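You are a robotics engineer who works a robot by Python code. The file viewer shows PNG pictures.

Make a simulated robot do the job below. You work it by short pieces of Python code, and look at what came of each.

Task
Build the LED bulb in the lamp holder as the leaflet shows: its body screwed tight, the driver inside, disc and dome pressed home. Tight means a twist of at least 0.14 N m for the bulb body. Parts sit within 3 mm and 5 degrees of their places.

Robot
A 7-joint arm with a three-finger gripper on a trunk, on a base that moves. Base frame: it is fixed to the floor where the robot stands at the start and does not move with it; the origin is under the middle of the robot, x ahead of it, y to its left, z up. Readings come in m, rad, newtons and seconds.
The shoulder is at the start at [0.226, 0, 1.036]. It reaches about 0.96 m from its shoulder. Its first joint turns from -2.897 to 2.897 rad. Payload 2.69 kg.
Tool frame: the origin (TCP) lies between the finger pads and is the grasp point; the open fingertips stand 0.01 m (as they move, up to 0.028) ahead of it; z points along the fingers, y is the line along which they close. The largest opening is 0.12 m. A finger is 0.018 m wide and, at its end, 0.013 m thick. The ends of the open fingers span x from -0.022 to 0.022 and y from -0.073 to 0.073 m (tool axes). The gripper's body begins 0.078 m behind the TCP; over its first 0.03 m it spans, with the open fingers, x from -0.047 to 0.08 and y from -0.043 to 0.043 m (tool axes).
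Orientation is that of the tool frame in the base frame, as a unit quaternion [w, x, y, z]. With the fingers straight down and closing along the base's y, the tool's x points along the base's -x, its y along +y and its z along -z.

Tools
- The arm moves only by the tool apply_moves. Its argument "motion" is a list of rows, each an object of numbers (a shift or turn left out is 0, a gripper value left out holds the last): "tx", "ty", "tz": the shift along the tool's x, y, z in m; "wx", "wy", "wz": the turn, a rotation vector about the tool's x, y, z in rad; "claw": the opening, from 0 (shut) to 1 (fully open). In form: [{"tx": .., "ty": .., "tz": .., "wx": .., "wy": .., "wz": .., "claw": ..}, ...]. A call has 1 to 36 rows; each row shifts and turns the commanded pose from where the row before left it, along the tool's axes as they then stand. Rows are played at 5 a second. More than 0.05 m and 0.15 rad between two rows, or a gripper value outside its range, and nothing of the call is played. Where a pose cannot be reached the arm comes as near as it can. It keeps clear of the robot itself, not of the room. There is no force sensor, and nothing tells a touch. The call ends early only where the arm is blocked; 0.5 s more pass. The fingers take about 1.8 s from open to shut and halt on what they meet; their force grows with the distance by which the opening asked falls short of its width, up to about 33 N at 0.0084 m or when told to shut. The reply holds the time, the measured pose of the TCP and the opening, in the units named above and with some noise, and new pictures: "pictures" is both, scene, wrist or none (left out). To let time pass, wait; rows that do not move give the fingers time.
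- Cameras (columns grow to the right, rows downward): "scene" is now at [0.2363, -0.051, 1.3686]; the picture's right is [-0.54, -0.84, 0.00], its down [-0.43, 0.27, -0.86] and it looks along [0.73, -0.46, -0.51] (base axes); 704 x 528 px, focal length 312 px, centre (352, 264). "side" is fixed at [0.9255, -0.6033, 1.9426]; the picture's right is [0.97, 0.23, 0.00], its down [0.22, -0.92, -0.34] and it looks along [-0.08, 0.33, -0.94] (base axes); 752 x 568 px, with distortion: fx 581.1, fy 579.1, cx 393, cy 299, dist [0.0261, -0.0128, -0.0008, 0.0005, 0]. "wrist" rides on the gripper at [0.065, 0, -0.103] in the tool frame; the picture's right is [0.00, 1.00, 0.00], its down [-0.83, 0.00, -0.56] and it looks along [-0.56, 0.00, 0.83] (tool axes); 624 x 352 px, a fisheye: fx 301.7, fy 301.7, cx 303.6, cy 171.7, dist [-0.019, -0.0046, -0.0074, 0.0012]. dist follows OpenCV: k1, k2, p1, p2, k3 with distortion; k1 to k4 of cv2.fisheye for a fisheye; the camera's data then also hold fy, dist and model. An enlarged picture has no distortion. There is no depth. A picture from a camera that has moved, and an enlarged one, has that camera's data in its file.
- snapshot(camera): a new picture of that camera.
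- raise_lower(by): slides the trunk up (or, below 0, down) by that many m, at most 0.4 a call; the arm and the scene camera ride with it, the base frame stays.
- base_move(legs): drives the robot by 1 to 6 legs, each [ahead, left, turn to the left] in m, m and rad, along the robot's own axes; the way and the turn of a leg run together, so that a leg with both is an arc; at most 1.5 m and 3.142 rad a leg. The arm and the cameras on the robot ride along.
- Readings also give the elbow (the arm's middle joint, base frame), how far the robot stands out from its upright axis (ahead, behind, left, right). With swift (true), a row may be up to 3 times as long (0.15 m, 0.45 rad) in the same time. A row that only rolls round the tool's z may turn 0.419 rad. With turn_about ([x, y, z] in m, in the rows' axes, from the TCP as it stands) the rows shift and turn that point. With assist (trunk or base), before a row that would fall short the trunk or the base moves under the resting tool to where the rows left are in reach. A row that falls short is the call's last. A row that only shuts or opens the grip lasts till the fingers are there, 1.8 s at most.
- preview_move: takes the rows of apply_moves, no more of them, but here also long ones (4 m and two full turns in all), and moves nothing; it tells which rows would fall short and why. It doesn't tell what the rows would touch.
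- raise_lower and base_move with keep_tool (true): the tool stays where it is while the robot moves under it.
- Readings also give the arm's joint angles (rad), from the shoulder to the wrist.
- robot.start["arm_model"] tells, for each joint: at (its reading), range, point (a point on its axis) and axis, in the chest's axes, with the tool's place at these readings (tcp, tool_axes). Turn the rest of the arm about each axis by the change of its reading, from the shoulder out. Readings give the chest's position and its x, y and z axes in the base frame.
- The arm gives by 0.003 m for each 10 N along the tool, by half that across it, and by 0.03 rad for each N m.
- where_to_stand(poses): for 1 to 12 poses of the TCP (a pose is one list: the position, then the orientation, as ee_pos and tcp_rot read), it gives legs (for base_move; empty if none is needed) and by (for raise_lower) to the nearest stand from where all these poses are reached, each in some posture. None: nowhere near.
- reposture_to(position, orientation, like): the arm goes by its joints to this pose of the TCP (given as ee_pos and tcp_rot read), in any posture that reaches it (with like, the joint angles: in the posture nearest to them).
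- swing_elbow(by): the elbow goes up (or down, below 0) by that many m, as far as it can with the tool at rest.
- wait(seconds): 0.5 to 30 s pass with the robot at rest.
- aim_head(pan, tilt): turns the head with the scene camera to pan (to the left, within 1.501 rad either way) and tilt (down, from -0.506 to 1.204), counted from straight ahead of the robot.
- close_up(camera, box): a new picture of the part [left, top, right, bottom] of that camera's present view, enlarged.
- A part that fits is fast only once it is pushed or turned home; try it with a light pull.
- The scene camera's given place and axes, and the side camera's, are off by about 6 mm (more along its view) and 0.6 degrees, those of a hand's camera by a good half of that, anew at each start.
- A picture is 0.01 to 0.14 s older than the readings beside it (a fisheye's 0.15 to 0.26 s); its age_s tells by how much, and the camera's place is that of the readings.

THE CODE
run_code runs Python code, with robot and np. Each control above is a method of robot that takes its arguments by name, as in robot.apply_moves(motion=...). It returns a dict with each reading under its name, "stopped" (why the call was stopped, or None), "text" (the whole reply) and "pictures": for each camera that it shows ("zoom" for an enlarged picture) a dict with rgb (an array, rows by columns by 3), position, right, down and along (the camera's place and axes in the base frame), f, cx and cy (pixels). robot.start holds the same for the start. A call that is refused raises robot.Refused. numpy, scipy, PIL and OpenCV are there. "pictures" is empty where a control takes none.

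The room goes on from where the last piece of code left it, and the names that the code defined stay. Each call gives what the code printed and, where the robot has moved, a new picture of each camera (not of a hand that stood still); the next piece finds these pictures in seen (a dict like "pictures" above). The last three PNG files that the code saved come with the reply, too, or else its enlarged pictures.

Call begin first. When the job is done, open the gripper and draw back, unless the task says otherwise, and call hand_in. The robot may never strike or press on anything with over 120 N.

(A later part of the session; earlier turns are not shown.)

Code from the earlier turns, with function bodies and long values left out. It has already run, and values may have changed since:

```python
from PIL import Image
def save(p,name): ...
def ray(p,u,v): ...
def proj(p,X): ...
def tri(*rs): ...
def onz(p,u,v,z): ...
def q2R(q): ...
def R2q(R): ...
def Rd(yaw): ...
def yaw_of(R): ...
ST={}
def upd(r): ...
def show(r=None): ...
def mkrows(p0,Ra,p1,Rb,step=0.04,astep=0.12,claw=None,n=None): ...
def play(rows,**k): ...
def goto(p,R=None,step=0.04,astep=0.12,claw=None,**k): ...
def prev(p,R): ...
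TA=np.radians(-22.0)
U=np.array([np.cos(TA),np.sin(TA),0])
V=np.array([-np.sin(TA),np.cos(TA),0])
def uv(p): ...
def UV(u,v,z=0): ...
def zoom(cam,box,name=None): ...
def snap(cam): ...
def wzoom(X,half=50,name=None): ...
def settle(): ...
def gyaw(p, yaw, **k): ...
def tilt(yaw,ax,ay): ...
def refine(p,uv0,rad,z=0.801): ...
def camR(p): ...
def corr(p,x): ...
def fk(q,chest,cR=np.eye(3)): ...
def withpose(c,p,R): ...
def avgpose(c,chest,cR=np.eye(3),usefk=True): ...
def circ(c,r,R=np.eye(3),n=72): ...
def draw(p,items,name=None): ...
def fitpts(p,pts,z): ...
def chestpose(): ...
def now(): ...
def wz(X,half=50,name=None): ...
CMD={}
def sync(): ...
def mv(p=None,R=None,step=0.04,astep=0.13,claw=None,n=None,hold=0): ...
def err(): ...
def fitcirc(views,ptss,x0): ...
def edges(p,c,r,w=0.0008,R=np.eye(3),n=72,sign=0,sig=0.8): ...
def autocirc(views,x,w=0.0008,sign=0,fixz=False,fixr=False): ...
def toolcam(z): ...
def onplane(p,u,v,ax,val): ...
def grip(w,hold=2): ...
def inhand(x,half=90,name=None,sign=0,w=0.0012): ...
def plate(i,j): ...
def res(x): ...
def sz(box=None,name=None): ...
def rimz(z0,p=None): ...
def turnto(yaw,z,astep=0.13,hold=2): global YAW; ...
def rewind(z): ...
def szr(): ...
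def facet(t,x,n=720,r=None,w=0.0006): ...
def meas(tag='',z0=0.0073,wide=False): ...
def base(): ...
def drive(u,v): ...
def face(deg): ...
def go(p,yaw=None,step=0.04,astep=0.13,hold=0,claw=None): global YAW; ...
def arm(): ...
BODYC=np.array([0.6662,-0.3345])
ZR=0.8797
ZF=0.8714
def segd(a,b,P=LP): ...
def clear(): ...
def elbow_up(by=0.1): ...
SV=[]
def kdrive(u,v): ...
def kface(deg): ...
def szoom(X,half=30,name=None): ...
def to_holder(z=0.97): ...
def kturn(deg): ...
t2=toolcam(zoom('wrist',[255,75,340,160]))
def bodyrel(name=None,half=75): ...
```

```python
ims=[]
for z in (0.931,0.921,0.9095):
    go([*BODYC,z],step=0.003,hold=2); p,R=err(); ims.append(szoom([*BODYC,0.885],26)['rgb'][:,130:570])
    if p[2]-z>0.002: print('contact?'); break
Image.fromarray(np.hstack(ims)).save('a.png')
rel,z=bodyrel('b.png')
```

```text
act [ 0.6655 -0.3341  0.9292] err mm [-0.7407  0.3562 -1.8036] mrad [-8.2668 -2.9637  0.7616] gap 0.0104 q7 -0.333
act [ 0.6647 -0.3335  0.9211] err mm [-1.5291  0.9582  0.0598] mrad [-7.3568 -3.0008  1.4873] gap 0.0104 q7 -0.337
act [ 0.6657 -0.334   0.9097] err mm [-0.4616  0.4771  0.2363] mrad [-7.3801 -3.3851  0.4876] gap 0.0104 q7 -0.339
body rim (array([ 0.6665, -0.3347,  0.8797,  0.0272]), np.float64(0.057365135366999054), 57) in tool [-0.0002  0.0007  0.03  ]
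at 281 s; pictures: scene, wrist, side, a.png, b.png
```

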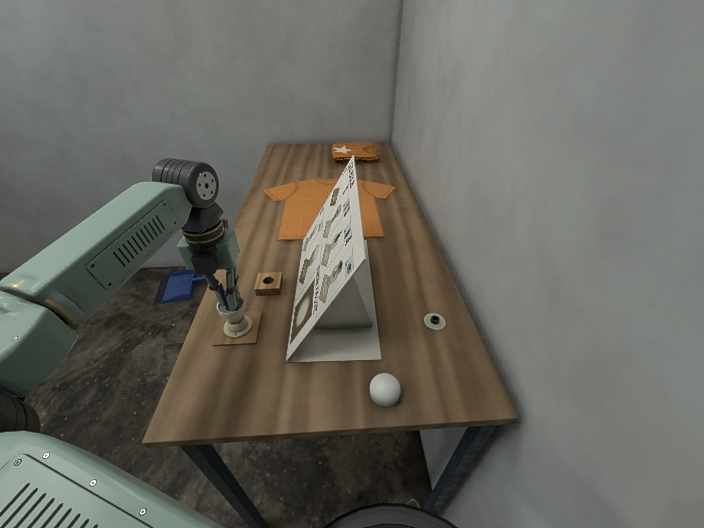

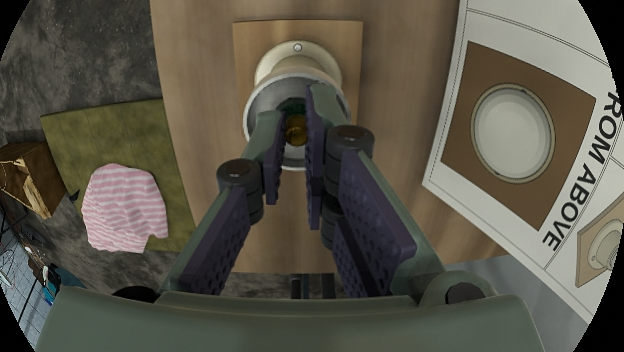

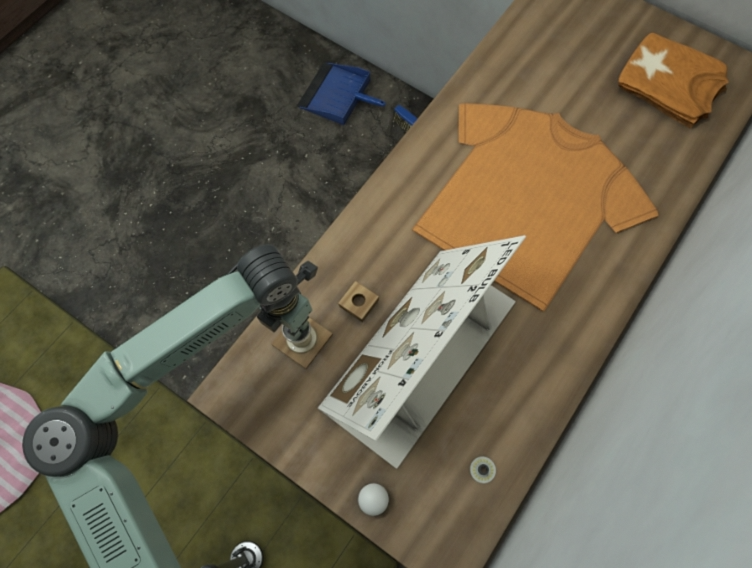

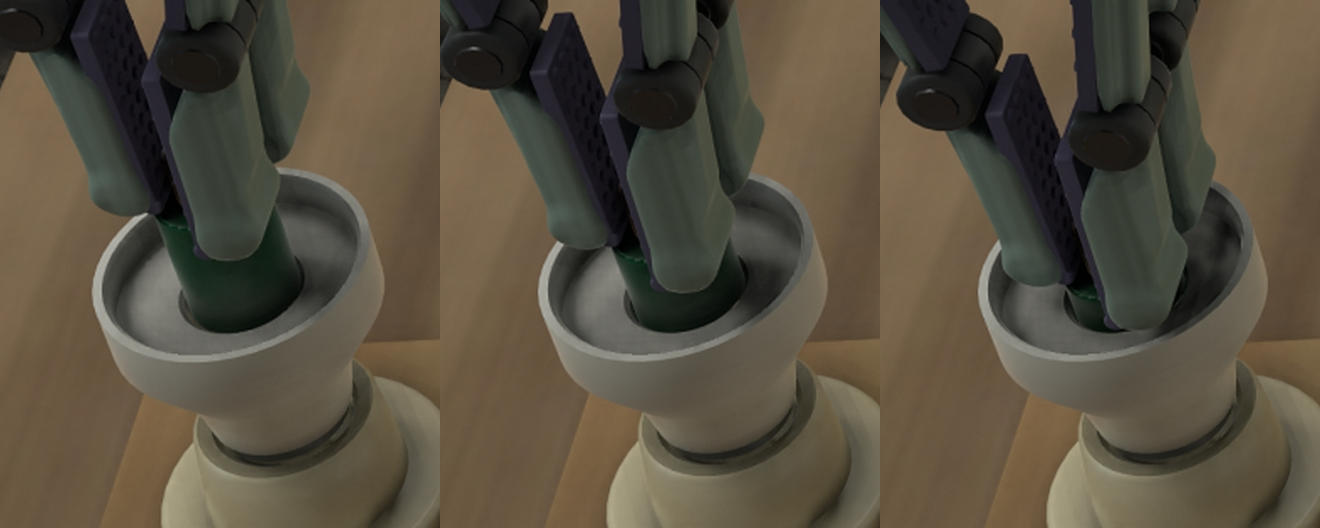

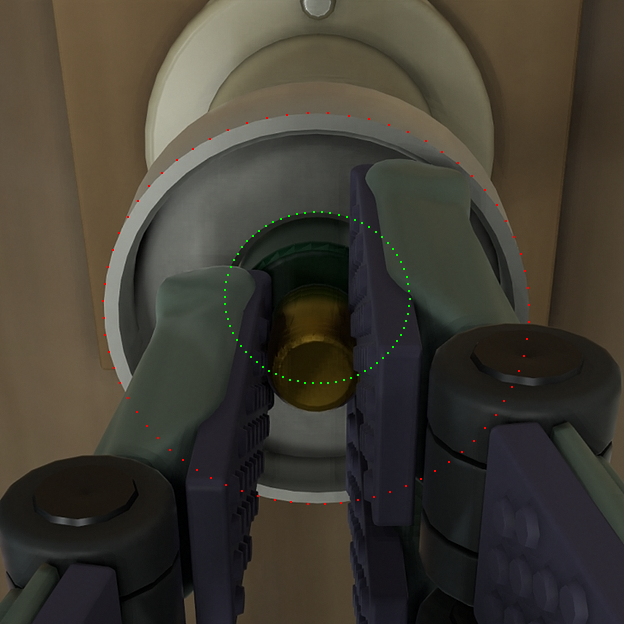

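```python
go([*BODYC,0.9085],hold=1)
grip(0.016,1); grip(0.03,1)
go([*BODYC,0.94],step=0.01,claw=0.07/0.12,hold=5); err()
rel,zz=bodyrel(None); save(zz,'a.png')
s=szoom([*BODYC,0.88],26,'b.png')
```

```text
asked 0.016 gap 0.0165 None
asked 0.03 gap 0.0305 None
act [ 0.664  -0.3341  0.9399] err mm [-2.187   0.4495 -0.063 ] mrad [-7.8631 -2.9155  0.6554] gap 0.0704 q7 -0.328
body rim (array([ 0.6656, -0.3347,  0.8797,  0.0272]), np.float64(0.10381450104839443), 73) in tool [0.0004 0.0014 0.0602]
at 285 s; pictures: scene, wrist, side, a.png, b.png
```

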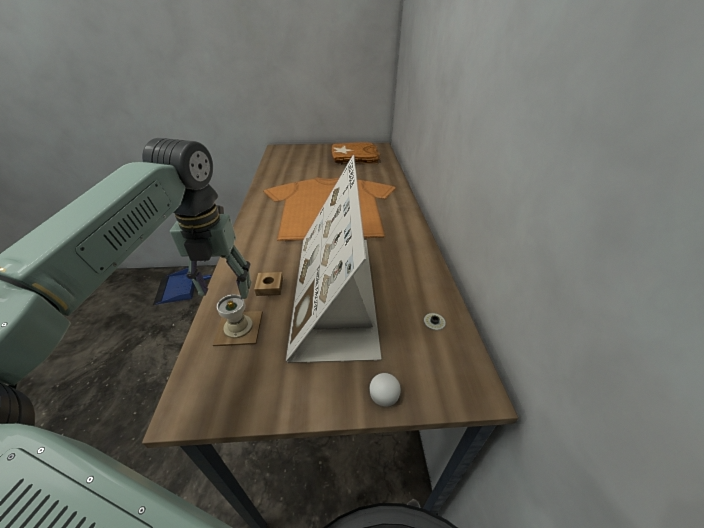

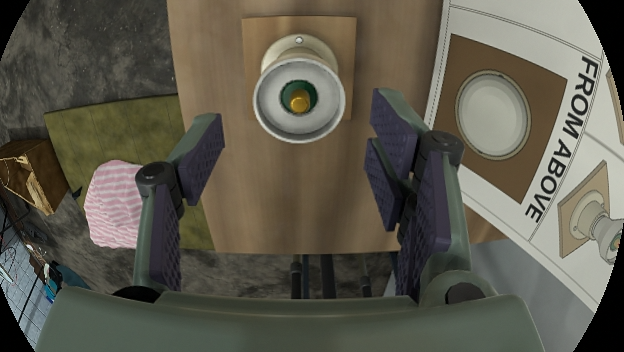

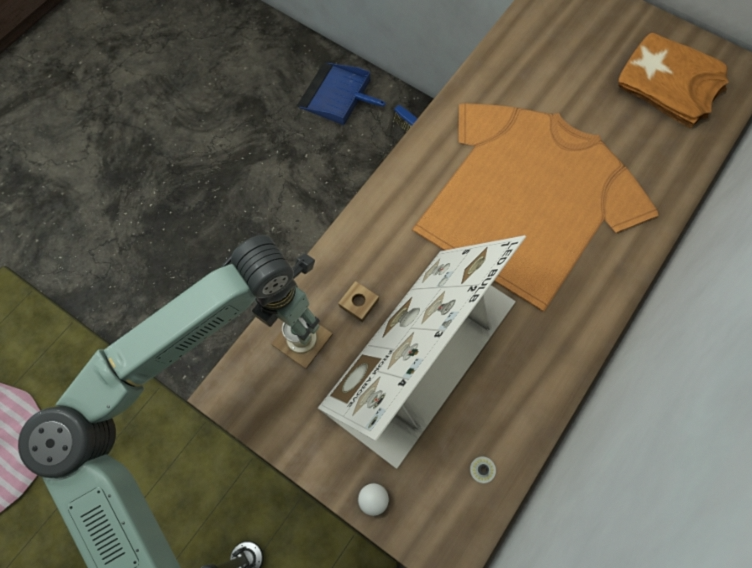

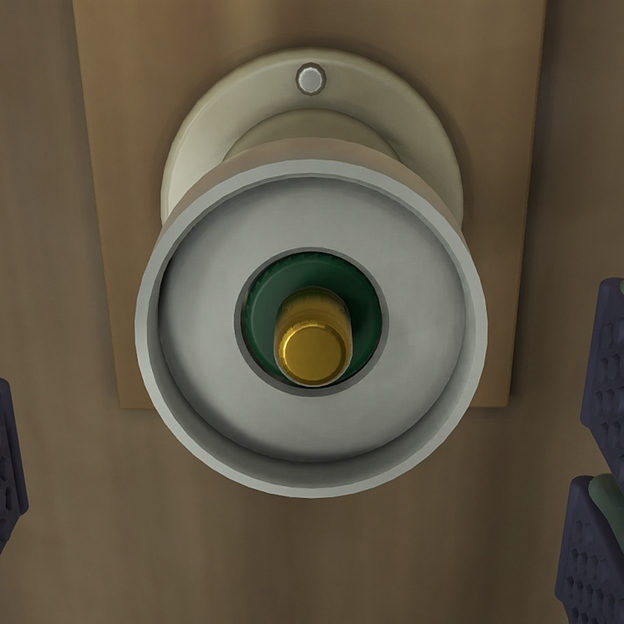

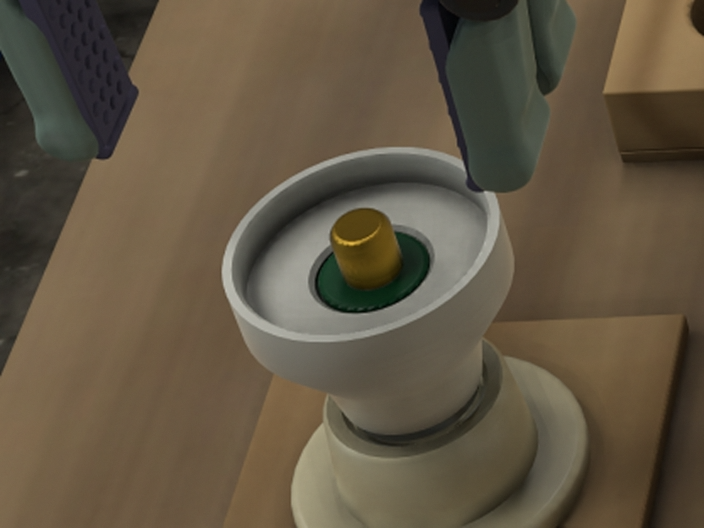

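```python
def path(ps,yaw=248):
    for p in ps:
        t=prev(p,Rd(np.radians(yaw)))
        if 'every row' not in t: print(t); return False
        r=go(p,yaw); clear()
        if r['stopped']: return False
    return True
sync()
DSC=np.array([1.0727,-0.5023])
ok=path([UV(0.106,0.2,1.01),UV(0.2,0.02,1.04),UV(0.35,0.0,1.05),UV(0.5,0.03,1.03),UV(0.52,0.2,1.02)])
if ok and kturn(28):
    upd(robot.aim_head(pan=0.8,tilt=0.62))
    go([*DSC,0.95],248,claw=0.04/0.12); elbow_up(); clear()
    go([*DSC,0.89],248); elbow_up(); clear(); go([*DSC,0.88],hold=3); err()
    z=wz([*DSC,0.803],55); print(autocirc([z],[*DSC,0.800,0.0243],w=0.0015,fixr=True,fixz=True)); draw(z,[circ([*DSC,0.8],0.0243),circ([*DSC,0.809],0.0101)],'a.png')
```

```text
tool [0.1085 0.2003] 1.012 elbow [ 0.0204 -0.138 ] 1.1466 {'upper': np.float64(0.302), 'fore': np.float64(0.27), 'wrist': np.float64(0.188)} q2 1.862 q7 -0.346
tool [0.2008 0.0215] 1.0393 elbow [ 0.0113 -0.2624] 1.16 {'upper': np.float64(0.318), 'fore': np.float64(0.243), 'wrist': np.float64(0.156)} q2 1.874 q7 -0.675
tool [0.3487 0.0011] 1.0471 elbow [ 0.0382 -0.1516] 1.1908 {'upper': np.float64(0.308), 'fore': np.float64(0.204), 'wrist': np.float64(0.096)} q2 1.951 q7 -1.196
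tool [0.5016 0.0291] 1.0282 elbow [0.1473 0.0089] 1.1951 {'upper': np.float64(0.21), 'fore': np.float64(0.154), 'wrist': np.float64(0.116)} q2 1.977 q7 -1.599
tool [0.5217 0.1994] 1.0198 elbow [0.2019 0.0573] 1.1696 {'upper': np.float64(0.147), 'fore': np.float64(0.092), 'wrist': np.float64(0.094)} q2 1.929 q7 -1.243
at uv [ 0.2718 -0.4554] hdg 47.8 None
tool [0.5203 0.2004] 1.0207 elbow [ 0.238  -0.0008] 1.1481 {'upper': np.float64(0.145), 'fore': np.float64(0.086), 'wrist': np.float64(0.093)} q2 1.869 q7 -1.044
at uv [ 0.274  -0.4565] hdg 28.2 None
tool [0.5183 0.2001] 1.0201 elbow [ 0.2872 -0.0562] 1.1405 {'upper': np.float64(0.16), 'fore': np.float64(0.096), 'wrist': np.float64(0.091)} q2 1.841 q7 -0.826
tool [0.5464 0.2263] 0.9487 elbow [ 0.3149 -0.052 ] 1.1681 {'upper': np.float64(0.157), 'fore': np.float64(0.08), 'wrist': np.float64(0.115)} q2 1.957 q7 -0.778
tool [0.5439 0.2263] 0.8897 elbow [ 0.3182 -0.0495] 1.166 {'upper': np.float64(0.153), 'fore': np.float64(0.056), 'wrist': np.float64(0.113)} q2 1.963 q7 -0.782
act [ 1.0725 -0.5012  0.8799] err mm [-0.2214  1.1363 -0.1322] mrad [ -2.0575 -10.8066   5.1718] gap 0.0406 q7 -0.789
(array([ 1.0734, -0.5014,  0.8   ,  0.0243]), np.float64(0.13058449098221453), 74)
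at 303 s; pictures: scene, wrist, side, a.png
```

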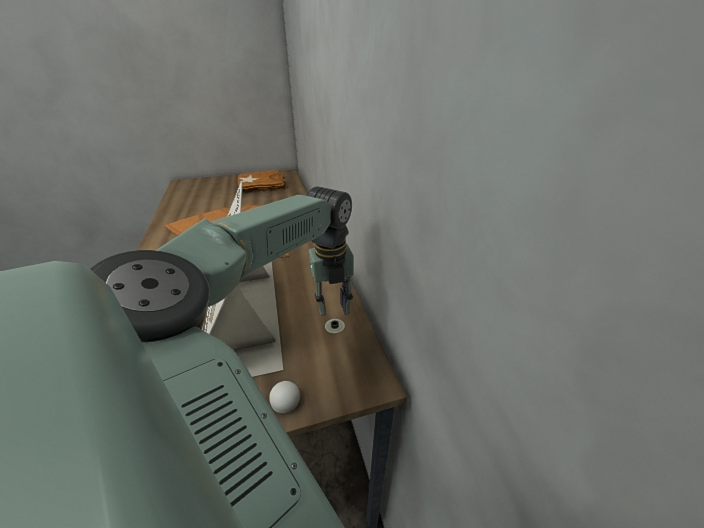

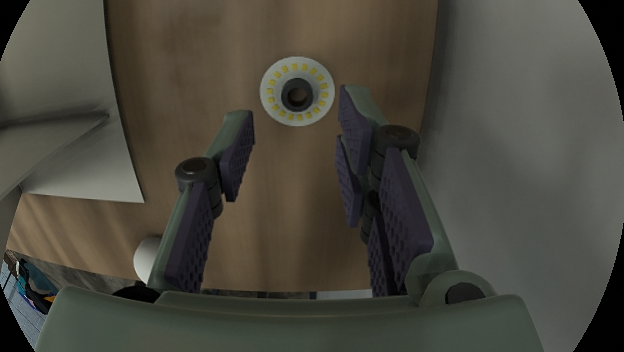

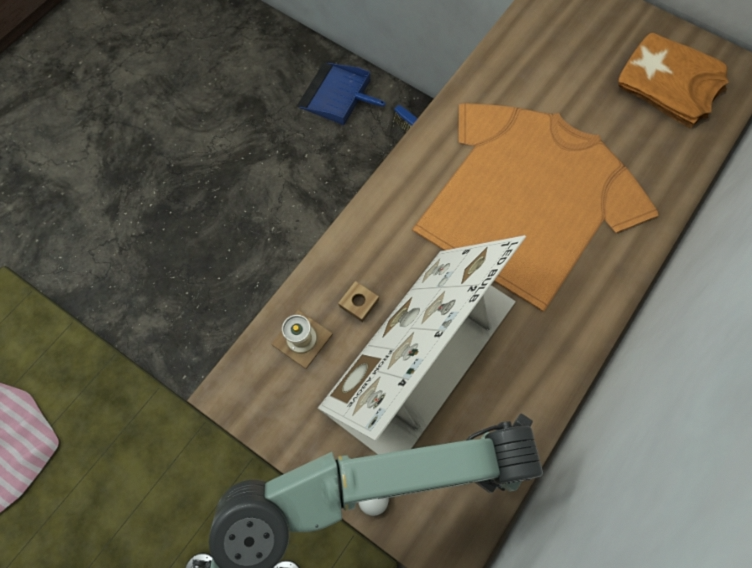

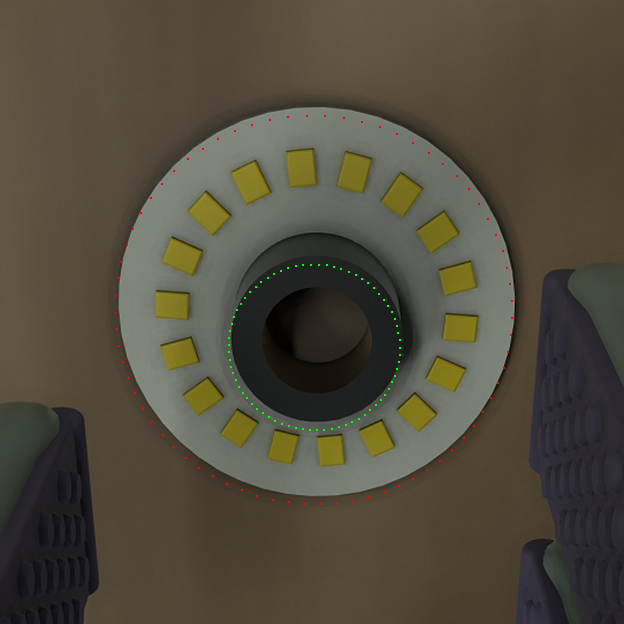

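```python
SV.append(z)
sync(); go([1.073,-0.502,0.845],248,step=0.015,hold=3); err(); clear()
z=wz([*DSC,0.803],60); SV.append(z); save(z,'a.png')
xd=autocirc(SV,[1.073,-0.502,0.7995,0.0243],w=0.002); print(xd)
for v in SV: print(autocirc([v],xd[0],w=0.002,fixr=True), v['P'])
s=szoom([*DSC,0.81],22,'b.png')
```

```text
act [ 1.0724 -0.5022  0.846 ] err mm [-0.6096 -0.2197  0.9669] mrad [ 2.1317  4.7538 -5.0509] gap 0.0406 q7 -0.801
tool [0.5434 0.2247] 0.8459 elbow [ 0.313  -0.0421] 1.1444 {'upper': np.float64(0.14), 'fore': np.float64(0.033), 'wrist': np.float64(0.113)} q2 1.904 q7 -0.801
(array([ 1.0732, -0.5012,  0.8014,  0.0241]), np.float64(0.3482317397587101), 286)
(array([ 1.0728, -0.5012,  0.8015,  0.0241]), np.float64(0.002369838677979824), 73) [ 1.0776 -0.4233  0.9093]
(array([ 1.0731, -0.5014,  0.8024,  0.0241]), np.float64(3.469446951953614e-14), 73) [ 1.0676 -0.4898  0.9125]
(array([ 1.0735, -0.5011,  0.8009,  0.0241]), np.float64(4.85722573273506e-14), 73) [ 1.0725 -0.5012  0.8799]
(array([ 1.0737, -0.5009,  0.8018,  0.0241]), np.float64(0.006506300560874673), 72) [ 1.0724 -0.5022  0.846 ]
at 305 s; pictures: scene, wrist, side, a.png, b.png
```

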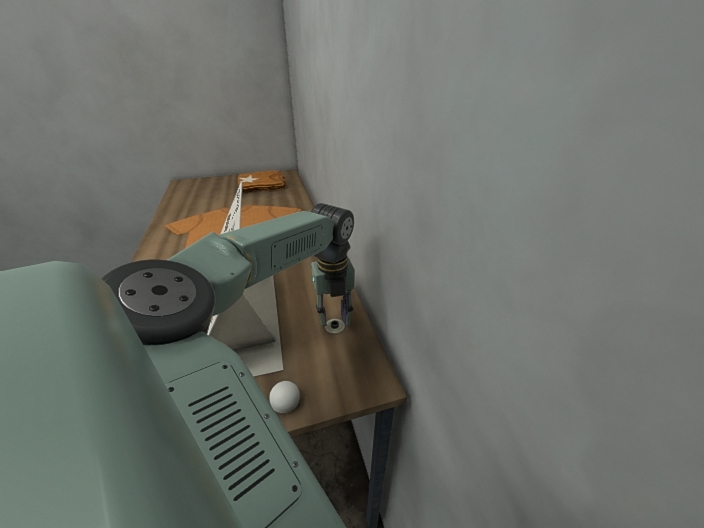

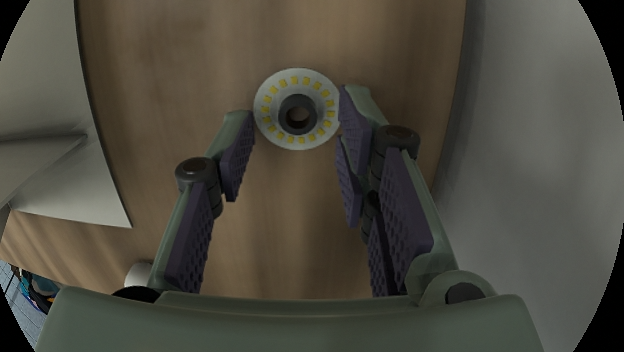

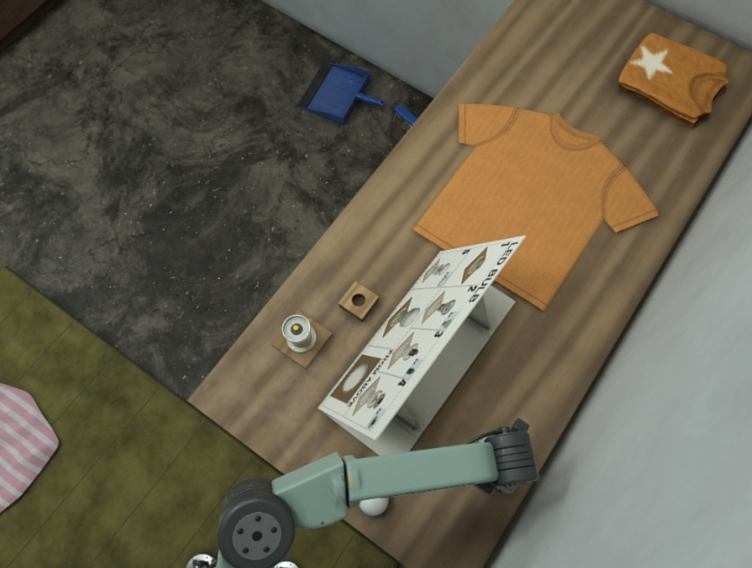

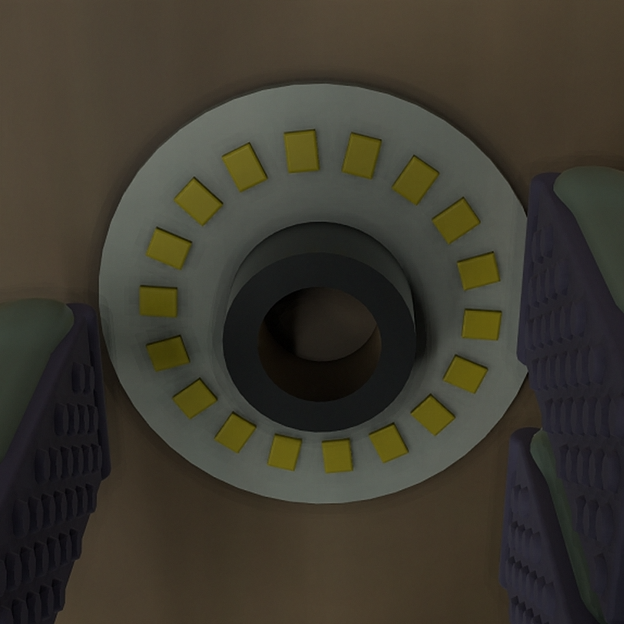

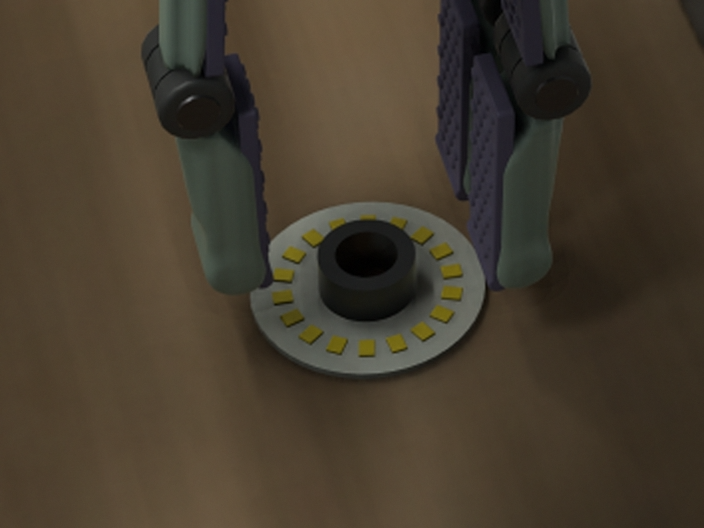

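```python
mv(CMD['p']+[0.0011,0.0011,-0.0145],step=0.005,hold=3); err(); clear()
DB=[235,55,365,185]
t=toolcam(zoom('wrist',DB)); x=autocirc([t],[0,0,0.0297,0.0241],w=0.0015,fixr=True); print(x)
s=szoom([*DSC,0.81],22,'a.png')
if abs(x[0][0])<0.0012 and abs(x[0][1])<0.0015 and 0.0283<x[0][2]<0.031:
    grip(0.026); grip(0.021); grip(0.0135)
    t=toolcam(zoom('wrist',DB,'b.png')); print(autocirc([t],x[0],w=0.001,fixr=True))
```

```text
act [ 1.0733 -0.5005  0.8314] err mm [-0.7755  0.3931  0.8787] mrad [ 1.7245  4.9453 -4.0172] gap 0.0406 q7 -0.803
tool [0.5438 0.2271] 0.8311 elbow [ 0.3131 -0.0424] 1.1351 {'upper': np.float64(0.137), 'fore': np.float64(0.027), 'wrist': np.float64(0.113)} q2 1.883 q7 -0.803
(array([-0.0008,  0.0003,  0.0302,  0.0241]), np.float64(0.0651426546474116), 68)
asked 0.026 gap 0.0262 None
asked 0.021 gap 0.0214 None
asked 0.0135 gap 0.019 None
(array([-0.0007,  0.0007,  0.0301,  0.0241]), np.float64(0.05498448021869565), 45)
at 309 s; pictures: scene, wrist, side, a.png, b.png
```

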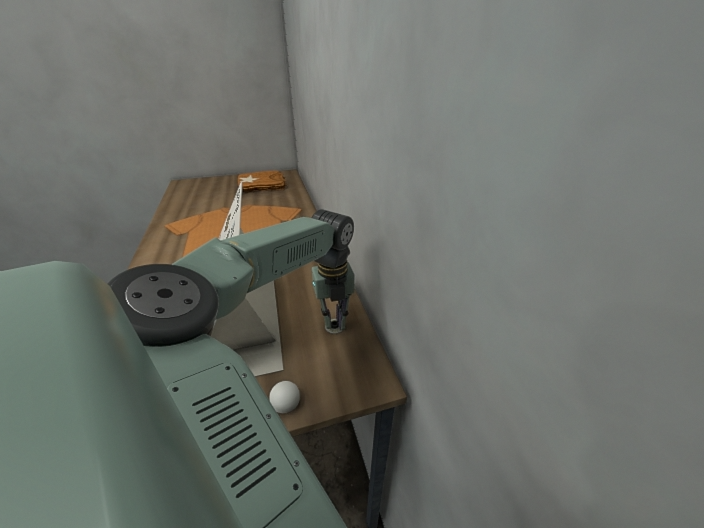

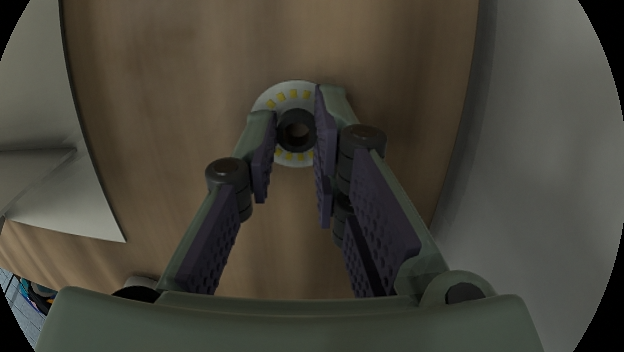

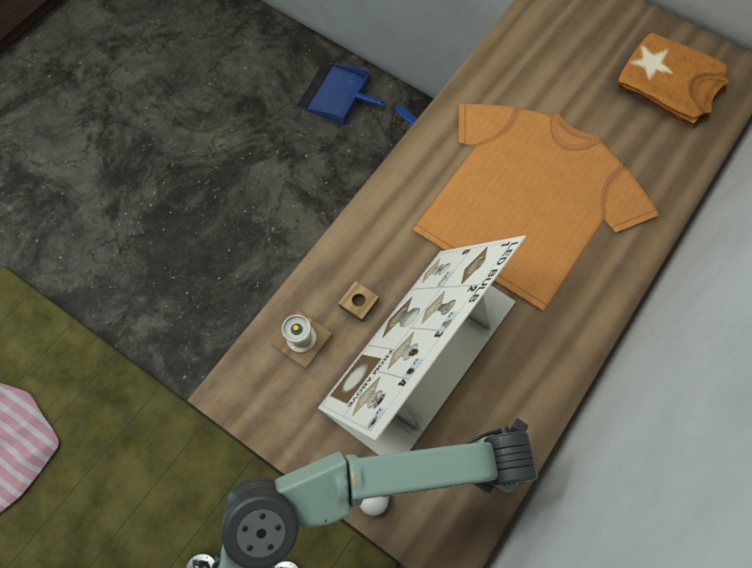

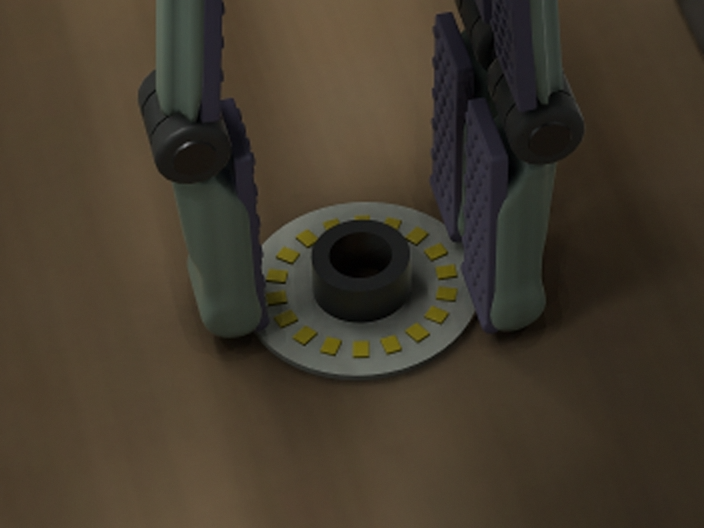

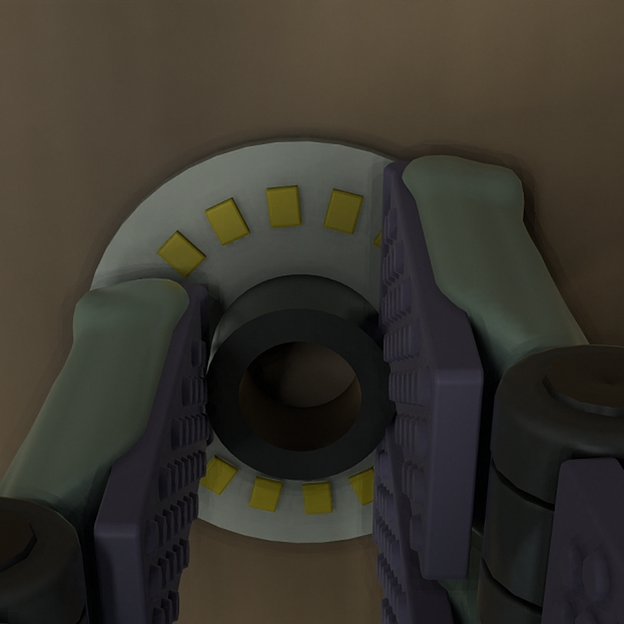

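```python
T0=t
mv(CMD['p']+[0,0,0.008],step=0.003); mv(CMD['p']+[0,0,0.04],step=0.01,hold=3); clear(); print(ST['gap'])
t=toolcam(zoom('wrist',DB,'a.png')); print(autocirc([t],[-0.0007,0.0007,0.0301,0.0241],w=0.001,fixr=True))
s=szoom(CMD['p']-[0,0,0.03],22,'b.png')
```

```text
tool [0.5445 0.2286] 0.8791 elbow [ 0.3184 -0.0454] 1.1592 {'upper': np.float64(0.147), 'fore': np.float64(0.049), 'wrist': np.float64(0.113)} q2 1.943 q7 -0.782
0.019
(array([-0.0006,  0.0007,  0.0299,  0.0241]), np.float64(0.11031759363360621), 45)
at 312 s; pictures: scene, wrist, side, a.png, b.png
```

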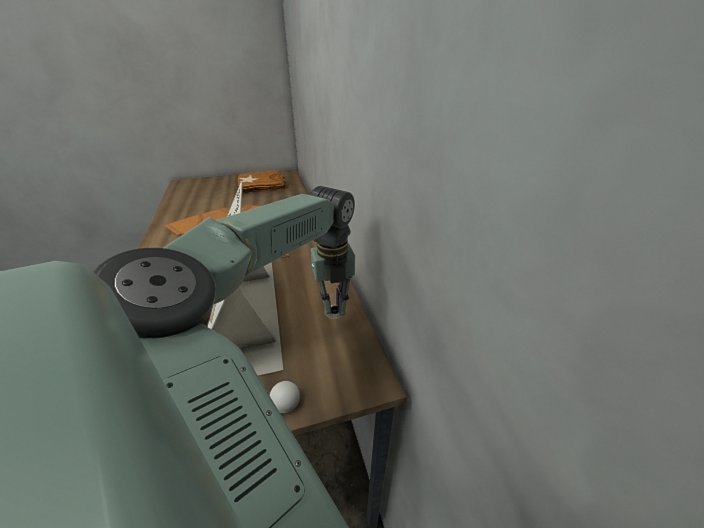

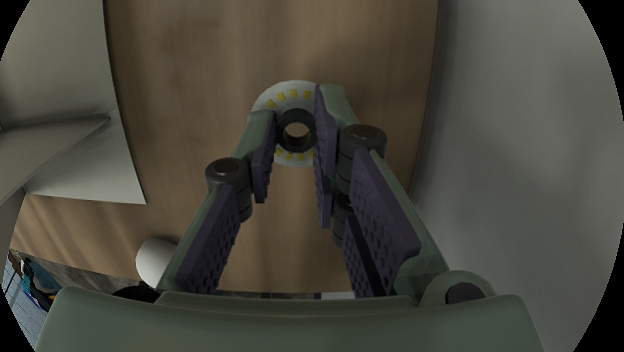

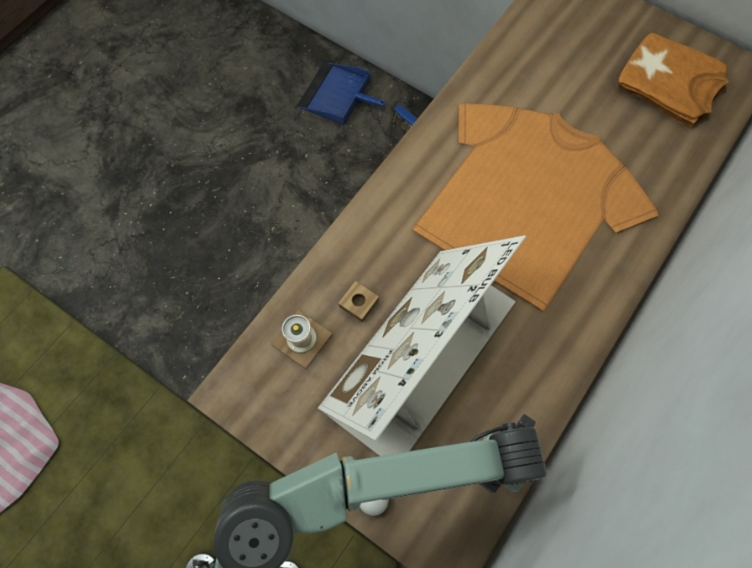

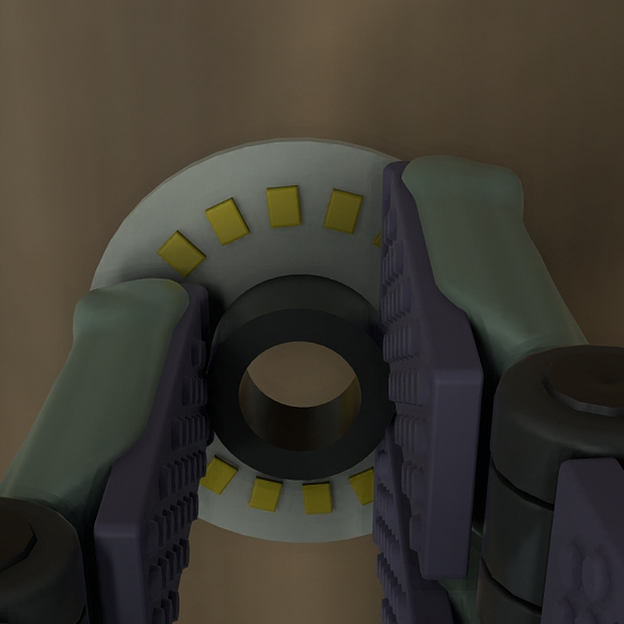

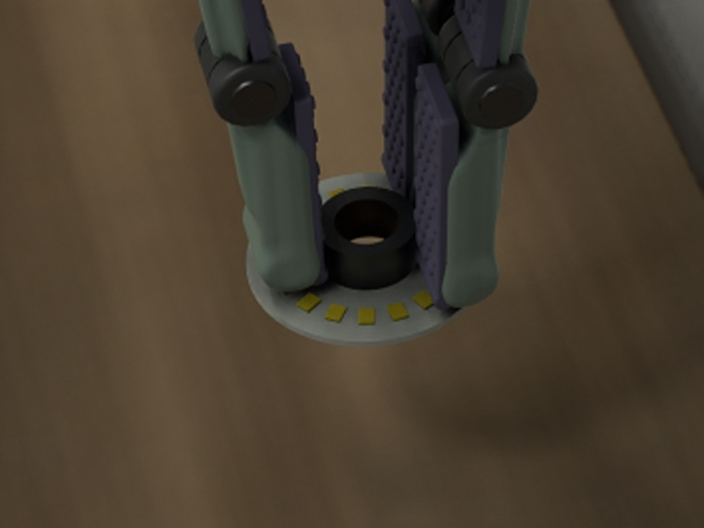

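```python
go([*CMD['p'][:2],1.0],step=0.03); go(UV(0.52,0.2,1.02),step=0.03); clear()
ok=kturn(70) and path([UV(0.5,0.03,1.03),UV(0.35,0.0,1.04),UV(0.2,0.02,1.035),UV(0.106,0.2,1.0),np.r_[BODYC,0.95]])
upd(robot.aim_head(pan=0.55,tilt=0.7)); err(); sync(); go([*BODYC,0.94],248,hold=3); err()
t=toolcam(zoom('wrist',DB,'a.png')); print(autocirc([t],[-0.0007,0.0007,0.0301,0.0241],w=0.001,fixr=True))
rel,zz=bodyrel('b.png')
```

```text
tool [0.5194 0.1979] 1.0223 elbow [ 0.2931 -0.0698] 1.1723 {'upper': np.float64(0.181), 'fore': np.float64(0.116), 'wrist': np.float64(0.093)} q2 1.963 q7 -0.792
at uv [ 0.269 -0.457] hdg 33.9 None
tool [0.5213 0.1994] 1.0211 elbow [ 0.2778 -0.0548] 1.1787 {'upper': np.float64(0.177), 'fore': np.float64(0.114), 'wrist': np.float64(0.094)} q2 1.976 q7 -0.855
at uv [ 0.2737 -0.4567] hdg 35.6 None
tool [0.5212 0.199 ] 1.0208 elbow [ 0.2698 -0.0514] 1.1806 {'upper': np.float64(0.178), 'fore': np.float64(0.113), 'wrist': np.float64(0.094)} q2 1.981 q7 -0.876
at uv [ 0.2737 -0.4567] hdg 35.8 None
tool [0.5214 0.199 ] 1.0208 elbow [ 0.2701 -0.0497] 1.1837 {'upper': np.float64(0.178), 'fore': np.float64(0.114), 'wrist': np.float64(0.094)} q2 1.983 q7 -0.883
at uv [ 0.2674 -0.4611] hdg 36.8 None
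tool [0.5229 0.1984] 1.0214 elbow [ 0.2705 -0.0521] 1.1816 {'upper': np.float64(0.179), 'fore': np.float64(0.114), 'wrist': np.float64(0.096)} q2 1.983 q7 -0.887
tool [0.4982 0.0313] 1.0298 elbow [ 0.1847 -0.1307] 1.1825 {'upper': np.float64(0.28), 'fore': np.float64(0.182), 'wrist': np.float64(0.112)} q2 1.941 q7 -1.187
would fall short: row 2 (row 2: the arm would meet the robot's body; short by 0.067 m and 0.0 rad; another posture of the arm reaches the last pose; with assist the robot looks for a place from which the rows are in reach)
act [ 0.9577 -0.666   1.0306] err mm [-1.1776  0.9561  0.6032] mrad [ 0.5733 -2.1291 -2.3232] gap 0.019 q7 -1.187
act [ 0.8186 -0.5073  0.9859] err mm [ 152.4129 -172.7735   45.867 ] mrad [ 1.9245 -1.8866 -2.7617] gap 0.019 q7 -0.663
(array([-0.    ,  0.001 ,  0.029 ,  0.0241]), np.float64(0.09861109725287434), 40)
body rim (array([ 0.6658, -0.3336,  0.8797,  0.0272]), np.float64(0.2801410922219326), 50) in tool [ 0.103  -0.2072  0.1062]
at 323 s; pictures: scene, wrist, side, a.png, b.png
```

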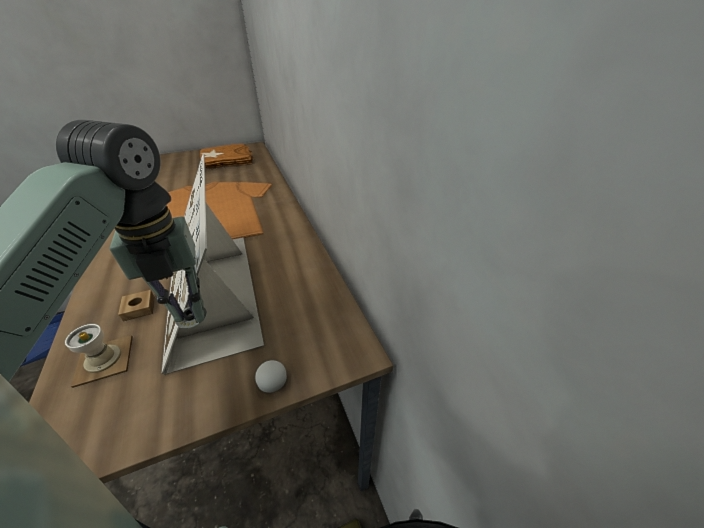

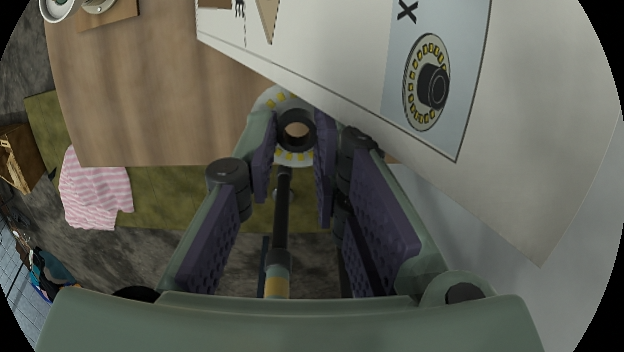

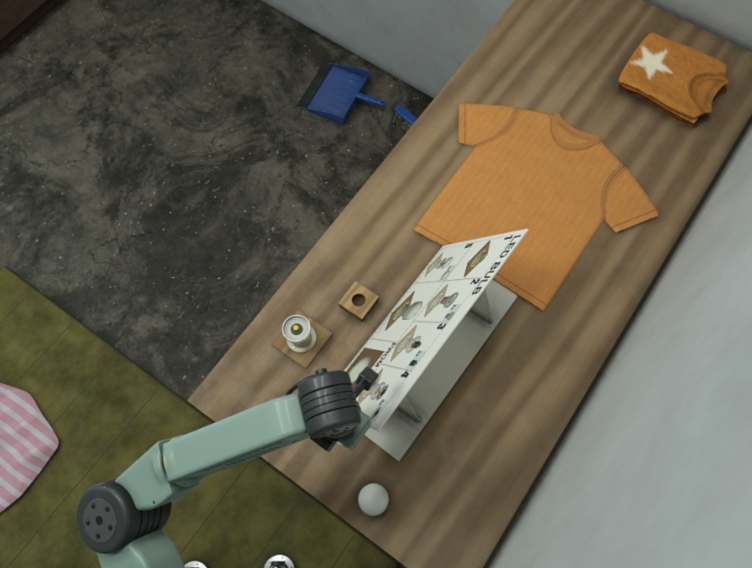

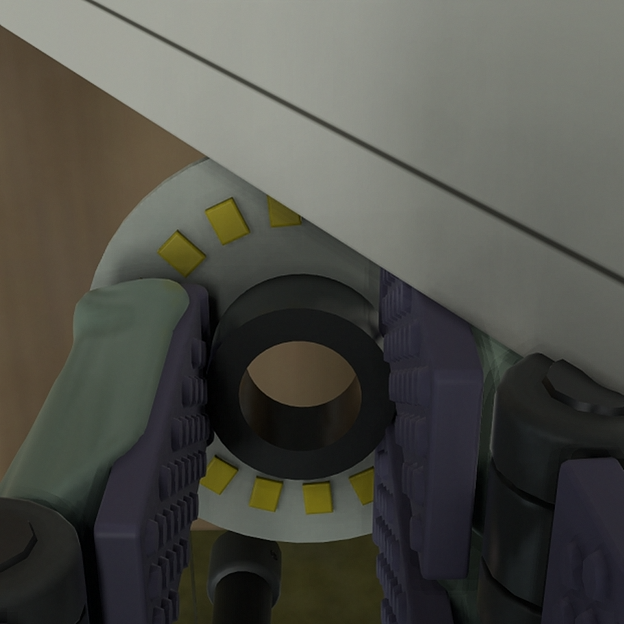

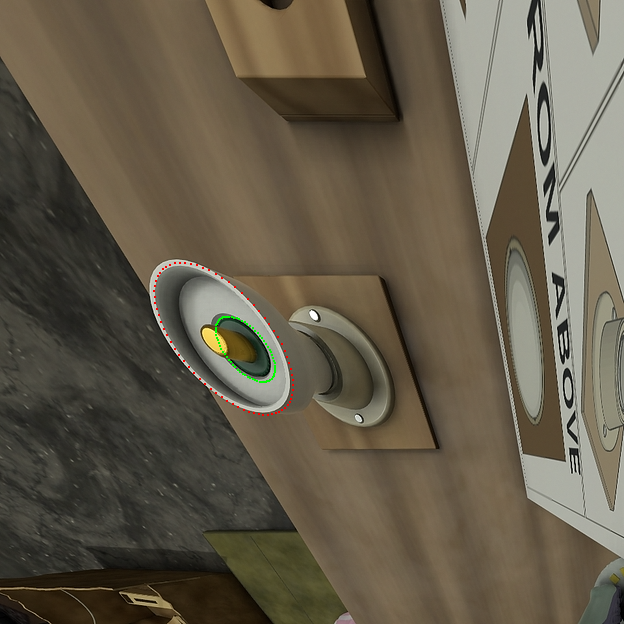

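```python
print(ST['r']['text'])
sync()
r=mv(CMD['p']-0.02*V,step=0.005); print(r['text'])
r=mv(CMD['p']-0.04*V+0.03*U+[0,0,0.01],step=0.01,hold=3); err(); clear()
t=toolcam(zoom('wrist',DB,'a.png'))
zoom('side',[300,200,560,490],'b.png')
```

```text
time_s: 322.6
ee_pos: [0.8184, -0.5071, 0.9852]
tcp_rot: [0.001, 0.83, 0.558, 0.001]
finger_gap: 0.019
joint angles: [-2.094, 1.634, 1.115, 1.775, 1.405, 1.998, -0.663]
elbow: [0.5548, -0.7, 1.0665]
out of reach, approached as far as the arm can: row 6 (row 6: the arm would meet the robot's body; short by 0.008 m and 0.0 rad)
joints allow a turn about the tool's z of: [3.665, 0.0]
trunk travel left (down, up): [-0.61, 0.003]
robot x, y, heading: [0.5592, -1.0352, 0.258]
stands out: [0.439, 0.306, 0.523, 0.306]
chest position: [0.6862, -1.0014, 1.0281]
chest axes: [[0.9683, 0.2499, 0.0], [-0.2499, 0.9683, 0.0002], [0.0, -0.0002, 1.0]]
head pan, tilt: [0.552, 0.7]
time_s: 322.8
ee_pos: [0.8184, -0.5071, 0.9851]
tcp_rot: [0.0, 0.83, 0.558, 0.0]
finger_gap: 0.019
joint angles: [-2.096, 1.634, 1.115, 1.777, 1.405, 1.998, -0.663]
elbow: [0.5548, -0.7, 1.0665]
out of reach, approached as far as the arm can: row 1 (row 1: the arm would meet the robot's body; short by 0.005 m and 0.0 rad)
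joints allow a turn about the tool's z of: [3.665, 0.0]
trunk travel left (down, up): [-0.605, 0.008]
robot x, y, heading: [0.5592, -1.0352, 0.258]
stands out: [0.439, 0.306, 0.523, 0.306]
chest position: [0.6862, -1.0012, 1.0281]
chest axes: [[0.9682, 0.25, 0.0], [-0.25, 0.9682, 0.0], [0.0, 0.0, 1.0]]
head pan, tilt: [0.552, 0.7]
act [ 0.8216 -0.5174  0.9887] err mm [-2.3562 56.7899 -7.1753] mrad [-1.4785 -0.2118 -0.0576] gap 0.019 q7 -0.695
tool [0.317  0.1173] 0.9882 elbow [ 0.1374 -0.1524] 1.0685 {'upper': np.float64(0.289), 'fore': np.float64(0.114), 'wrist': np.float64(-0.001)} q2 1.635 q7 -0.695
at 324 s; pictures: scene, wrist, side, a.png, b.png
```

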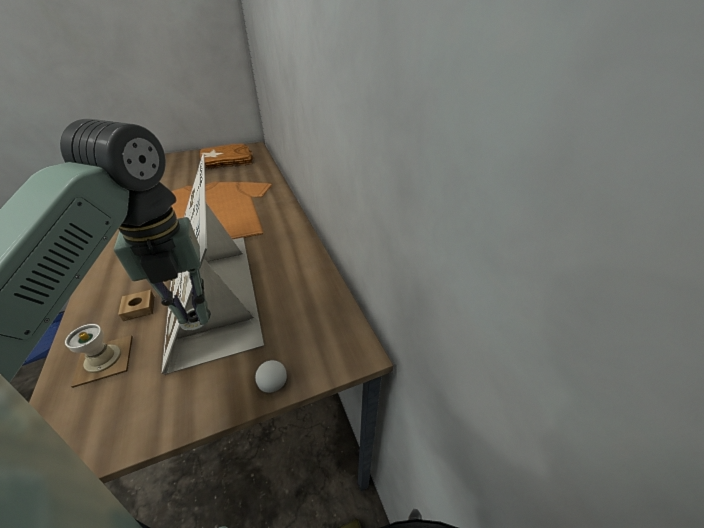

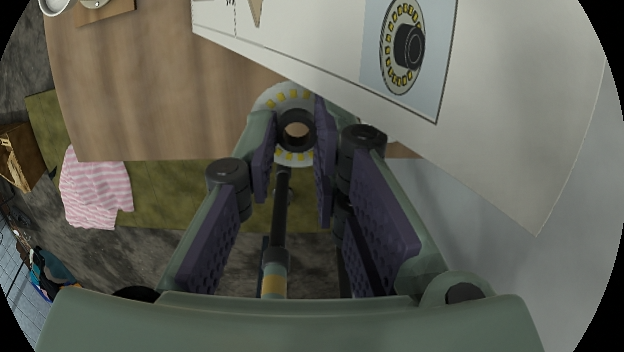

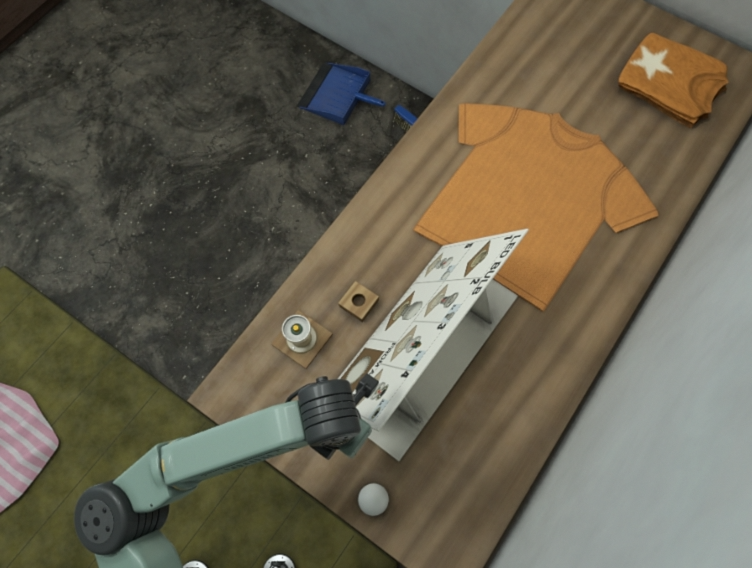

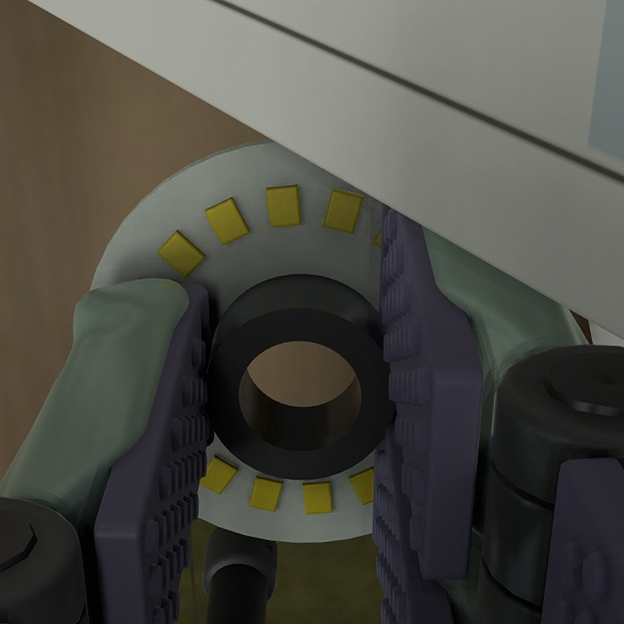

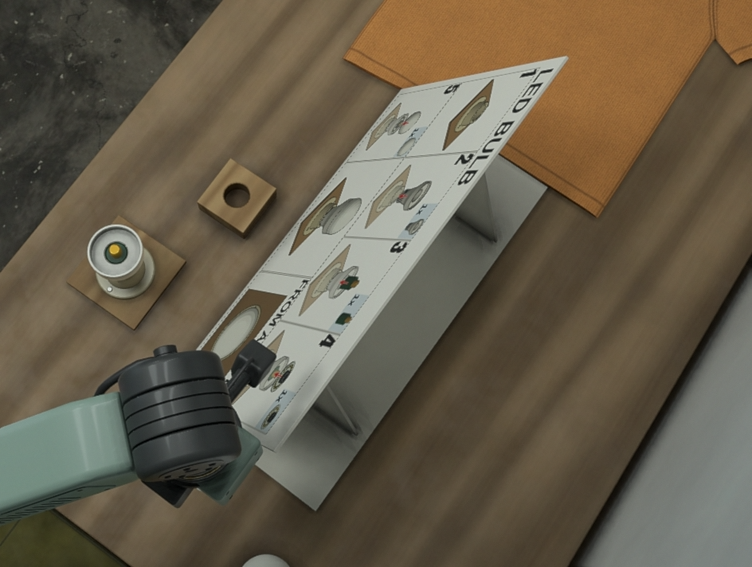

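```python
class Abort(Exception): pass
def play(rows,**k):
    for i in range(0,len(rows),36):
        t=robot.preview_move(motion=rows[i:i+36])['text']
        if 'every row is in reach' not in t: raise Abort('preview: '+t)
        r=upd(robot.apply_moves(motion=rows[i:i+36],**k))
        if r['stopped'] or 'out of reach' in r['text'] or 'short by' in r['text']:
            sync(); raise Abort(r['text'])
    return r
sync()
for d in ([0.02,-0.01,0.02],[0.03,-0.03,0.03],[0.02,-0.02,0.04],[0,0,0.03],[0.05,-0.04,0.04],[0.08,-0.06,0.04]):
    p=CMD['p']+d[0]*U+d[1]*V+[0,0,d[2]]
    print(d,robot.preview_move(motion=mkrows(CMD['p'],CMD['R'],p,CMD['R'],0.01))['text'])
```

```text
[0.02, -0.01, 0.02] every row is in reach
[0.03, -0.03, 0.03] would fall short: row 2, 3, 4, 5, 6 (row 2: the arm would meet the robot's body; short by 0.009 m and 0.0 rad; another posture of the arm reaches the last pose; with assist the robot looks for a place from which the rows are in reach)
[0.02, -0.02, 0.04] would fall short: row 2, 3, 4, 5 (row 2: the arm would meet the robot's body; short by 0.004 m and 0.0 rad; another posture of the arm reaches the last pose; with assist the robot looks for a place from which the rows are in reach)
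[0, 0, 0.03] every row is in reach
[0.05, -0.04, 0.04] every row is in reach
[0.08, -0.06, 0.04] every row is in reach
at 324 s; pictures: scene, wrist, side
```

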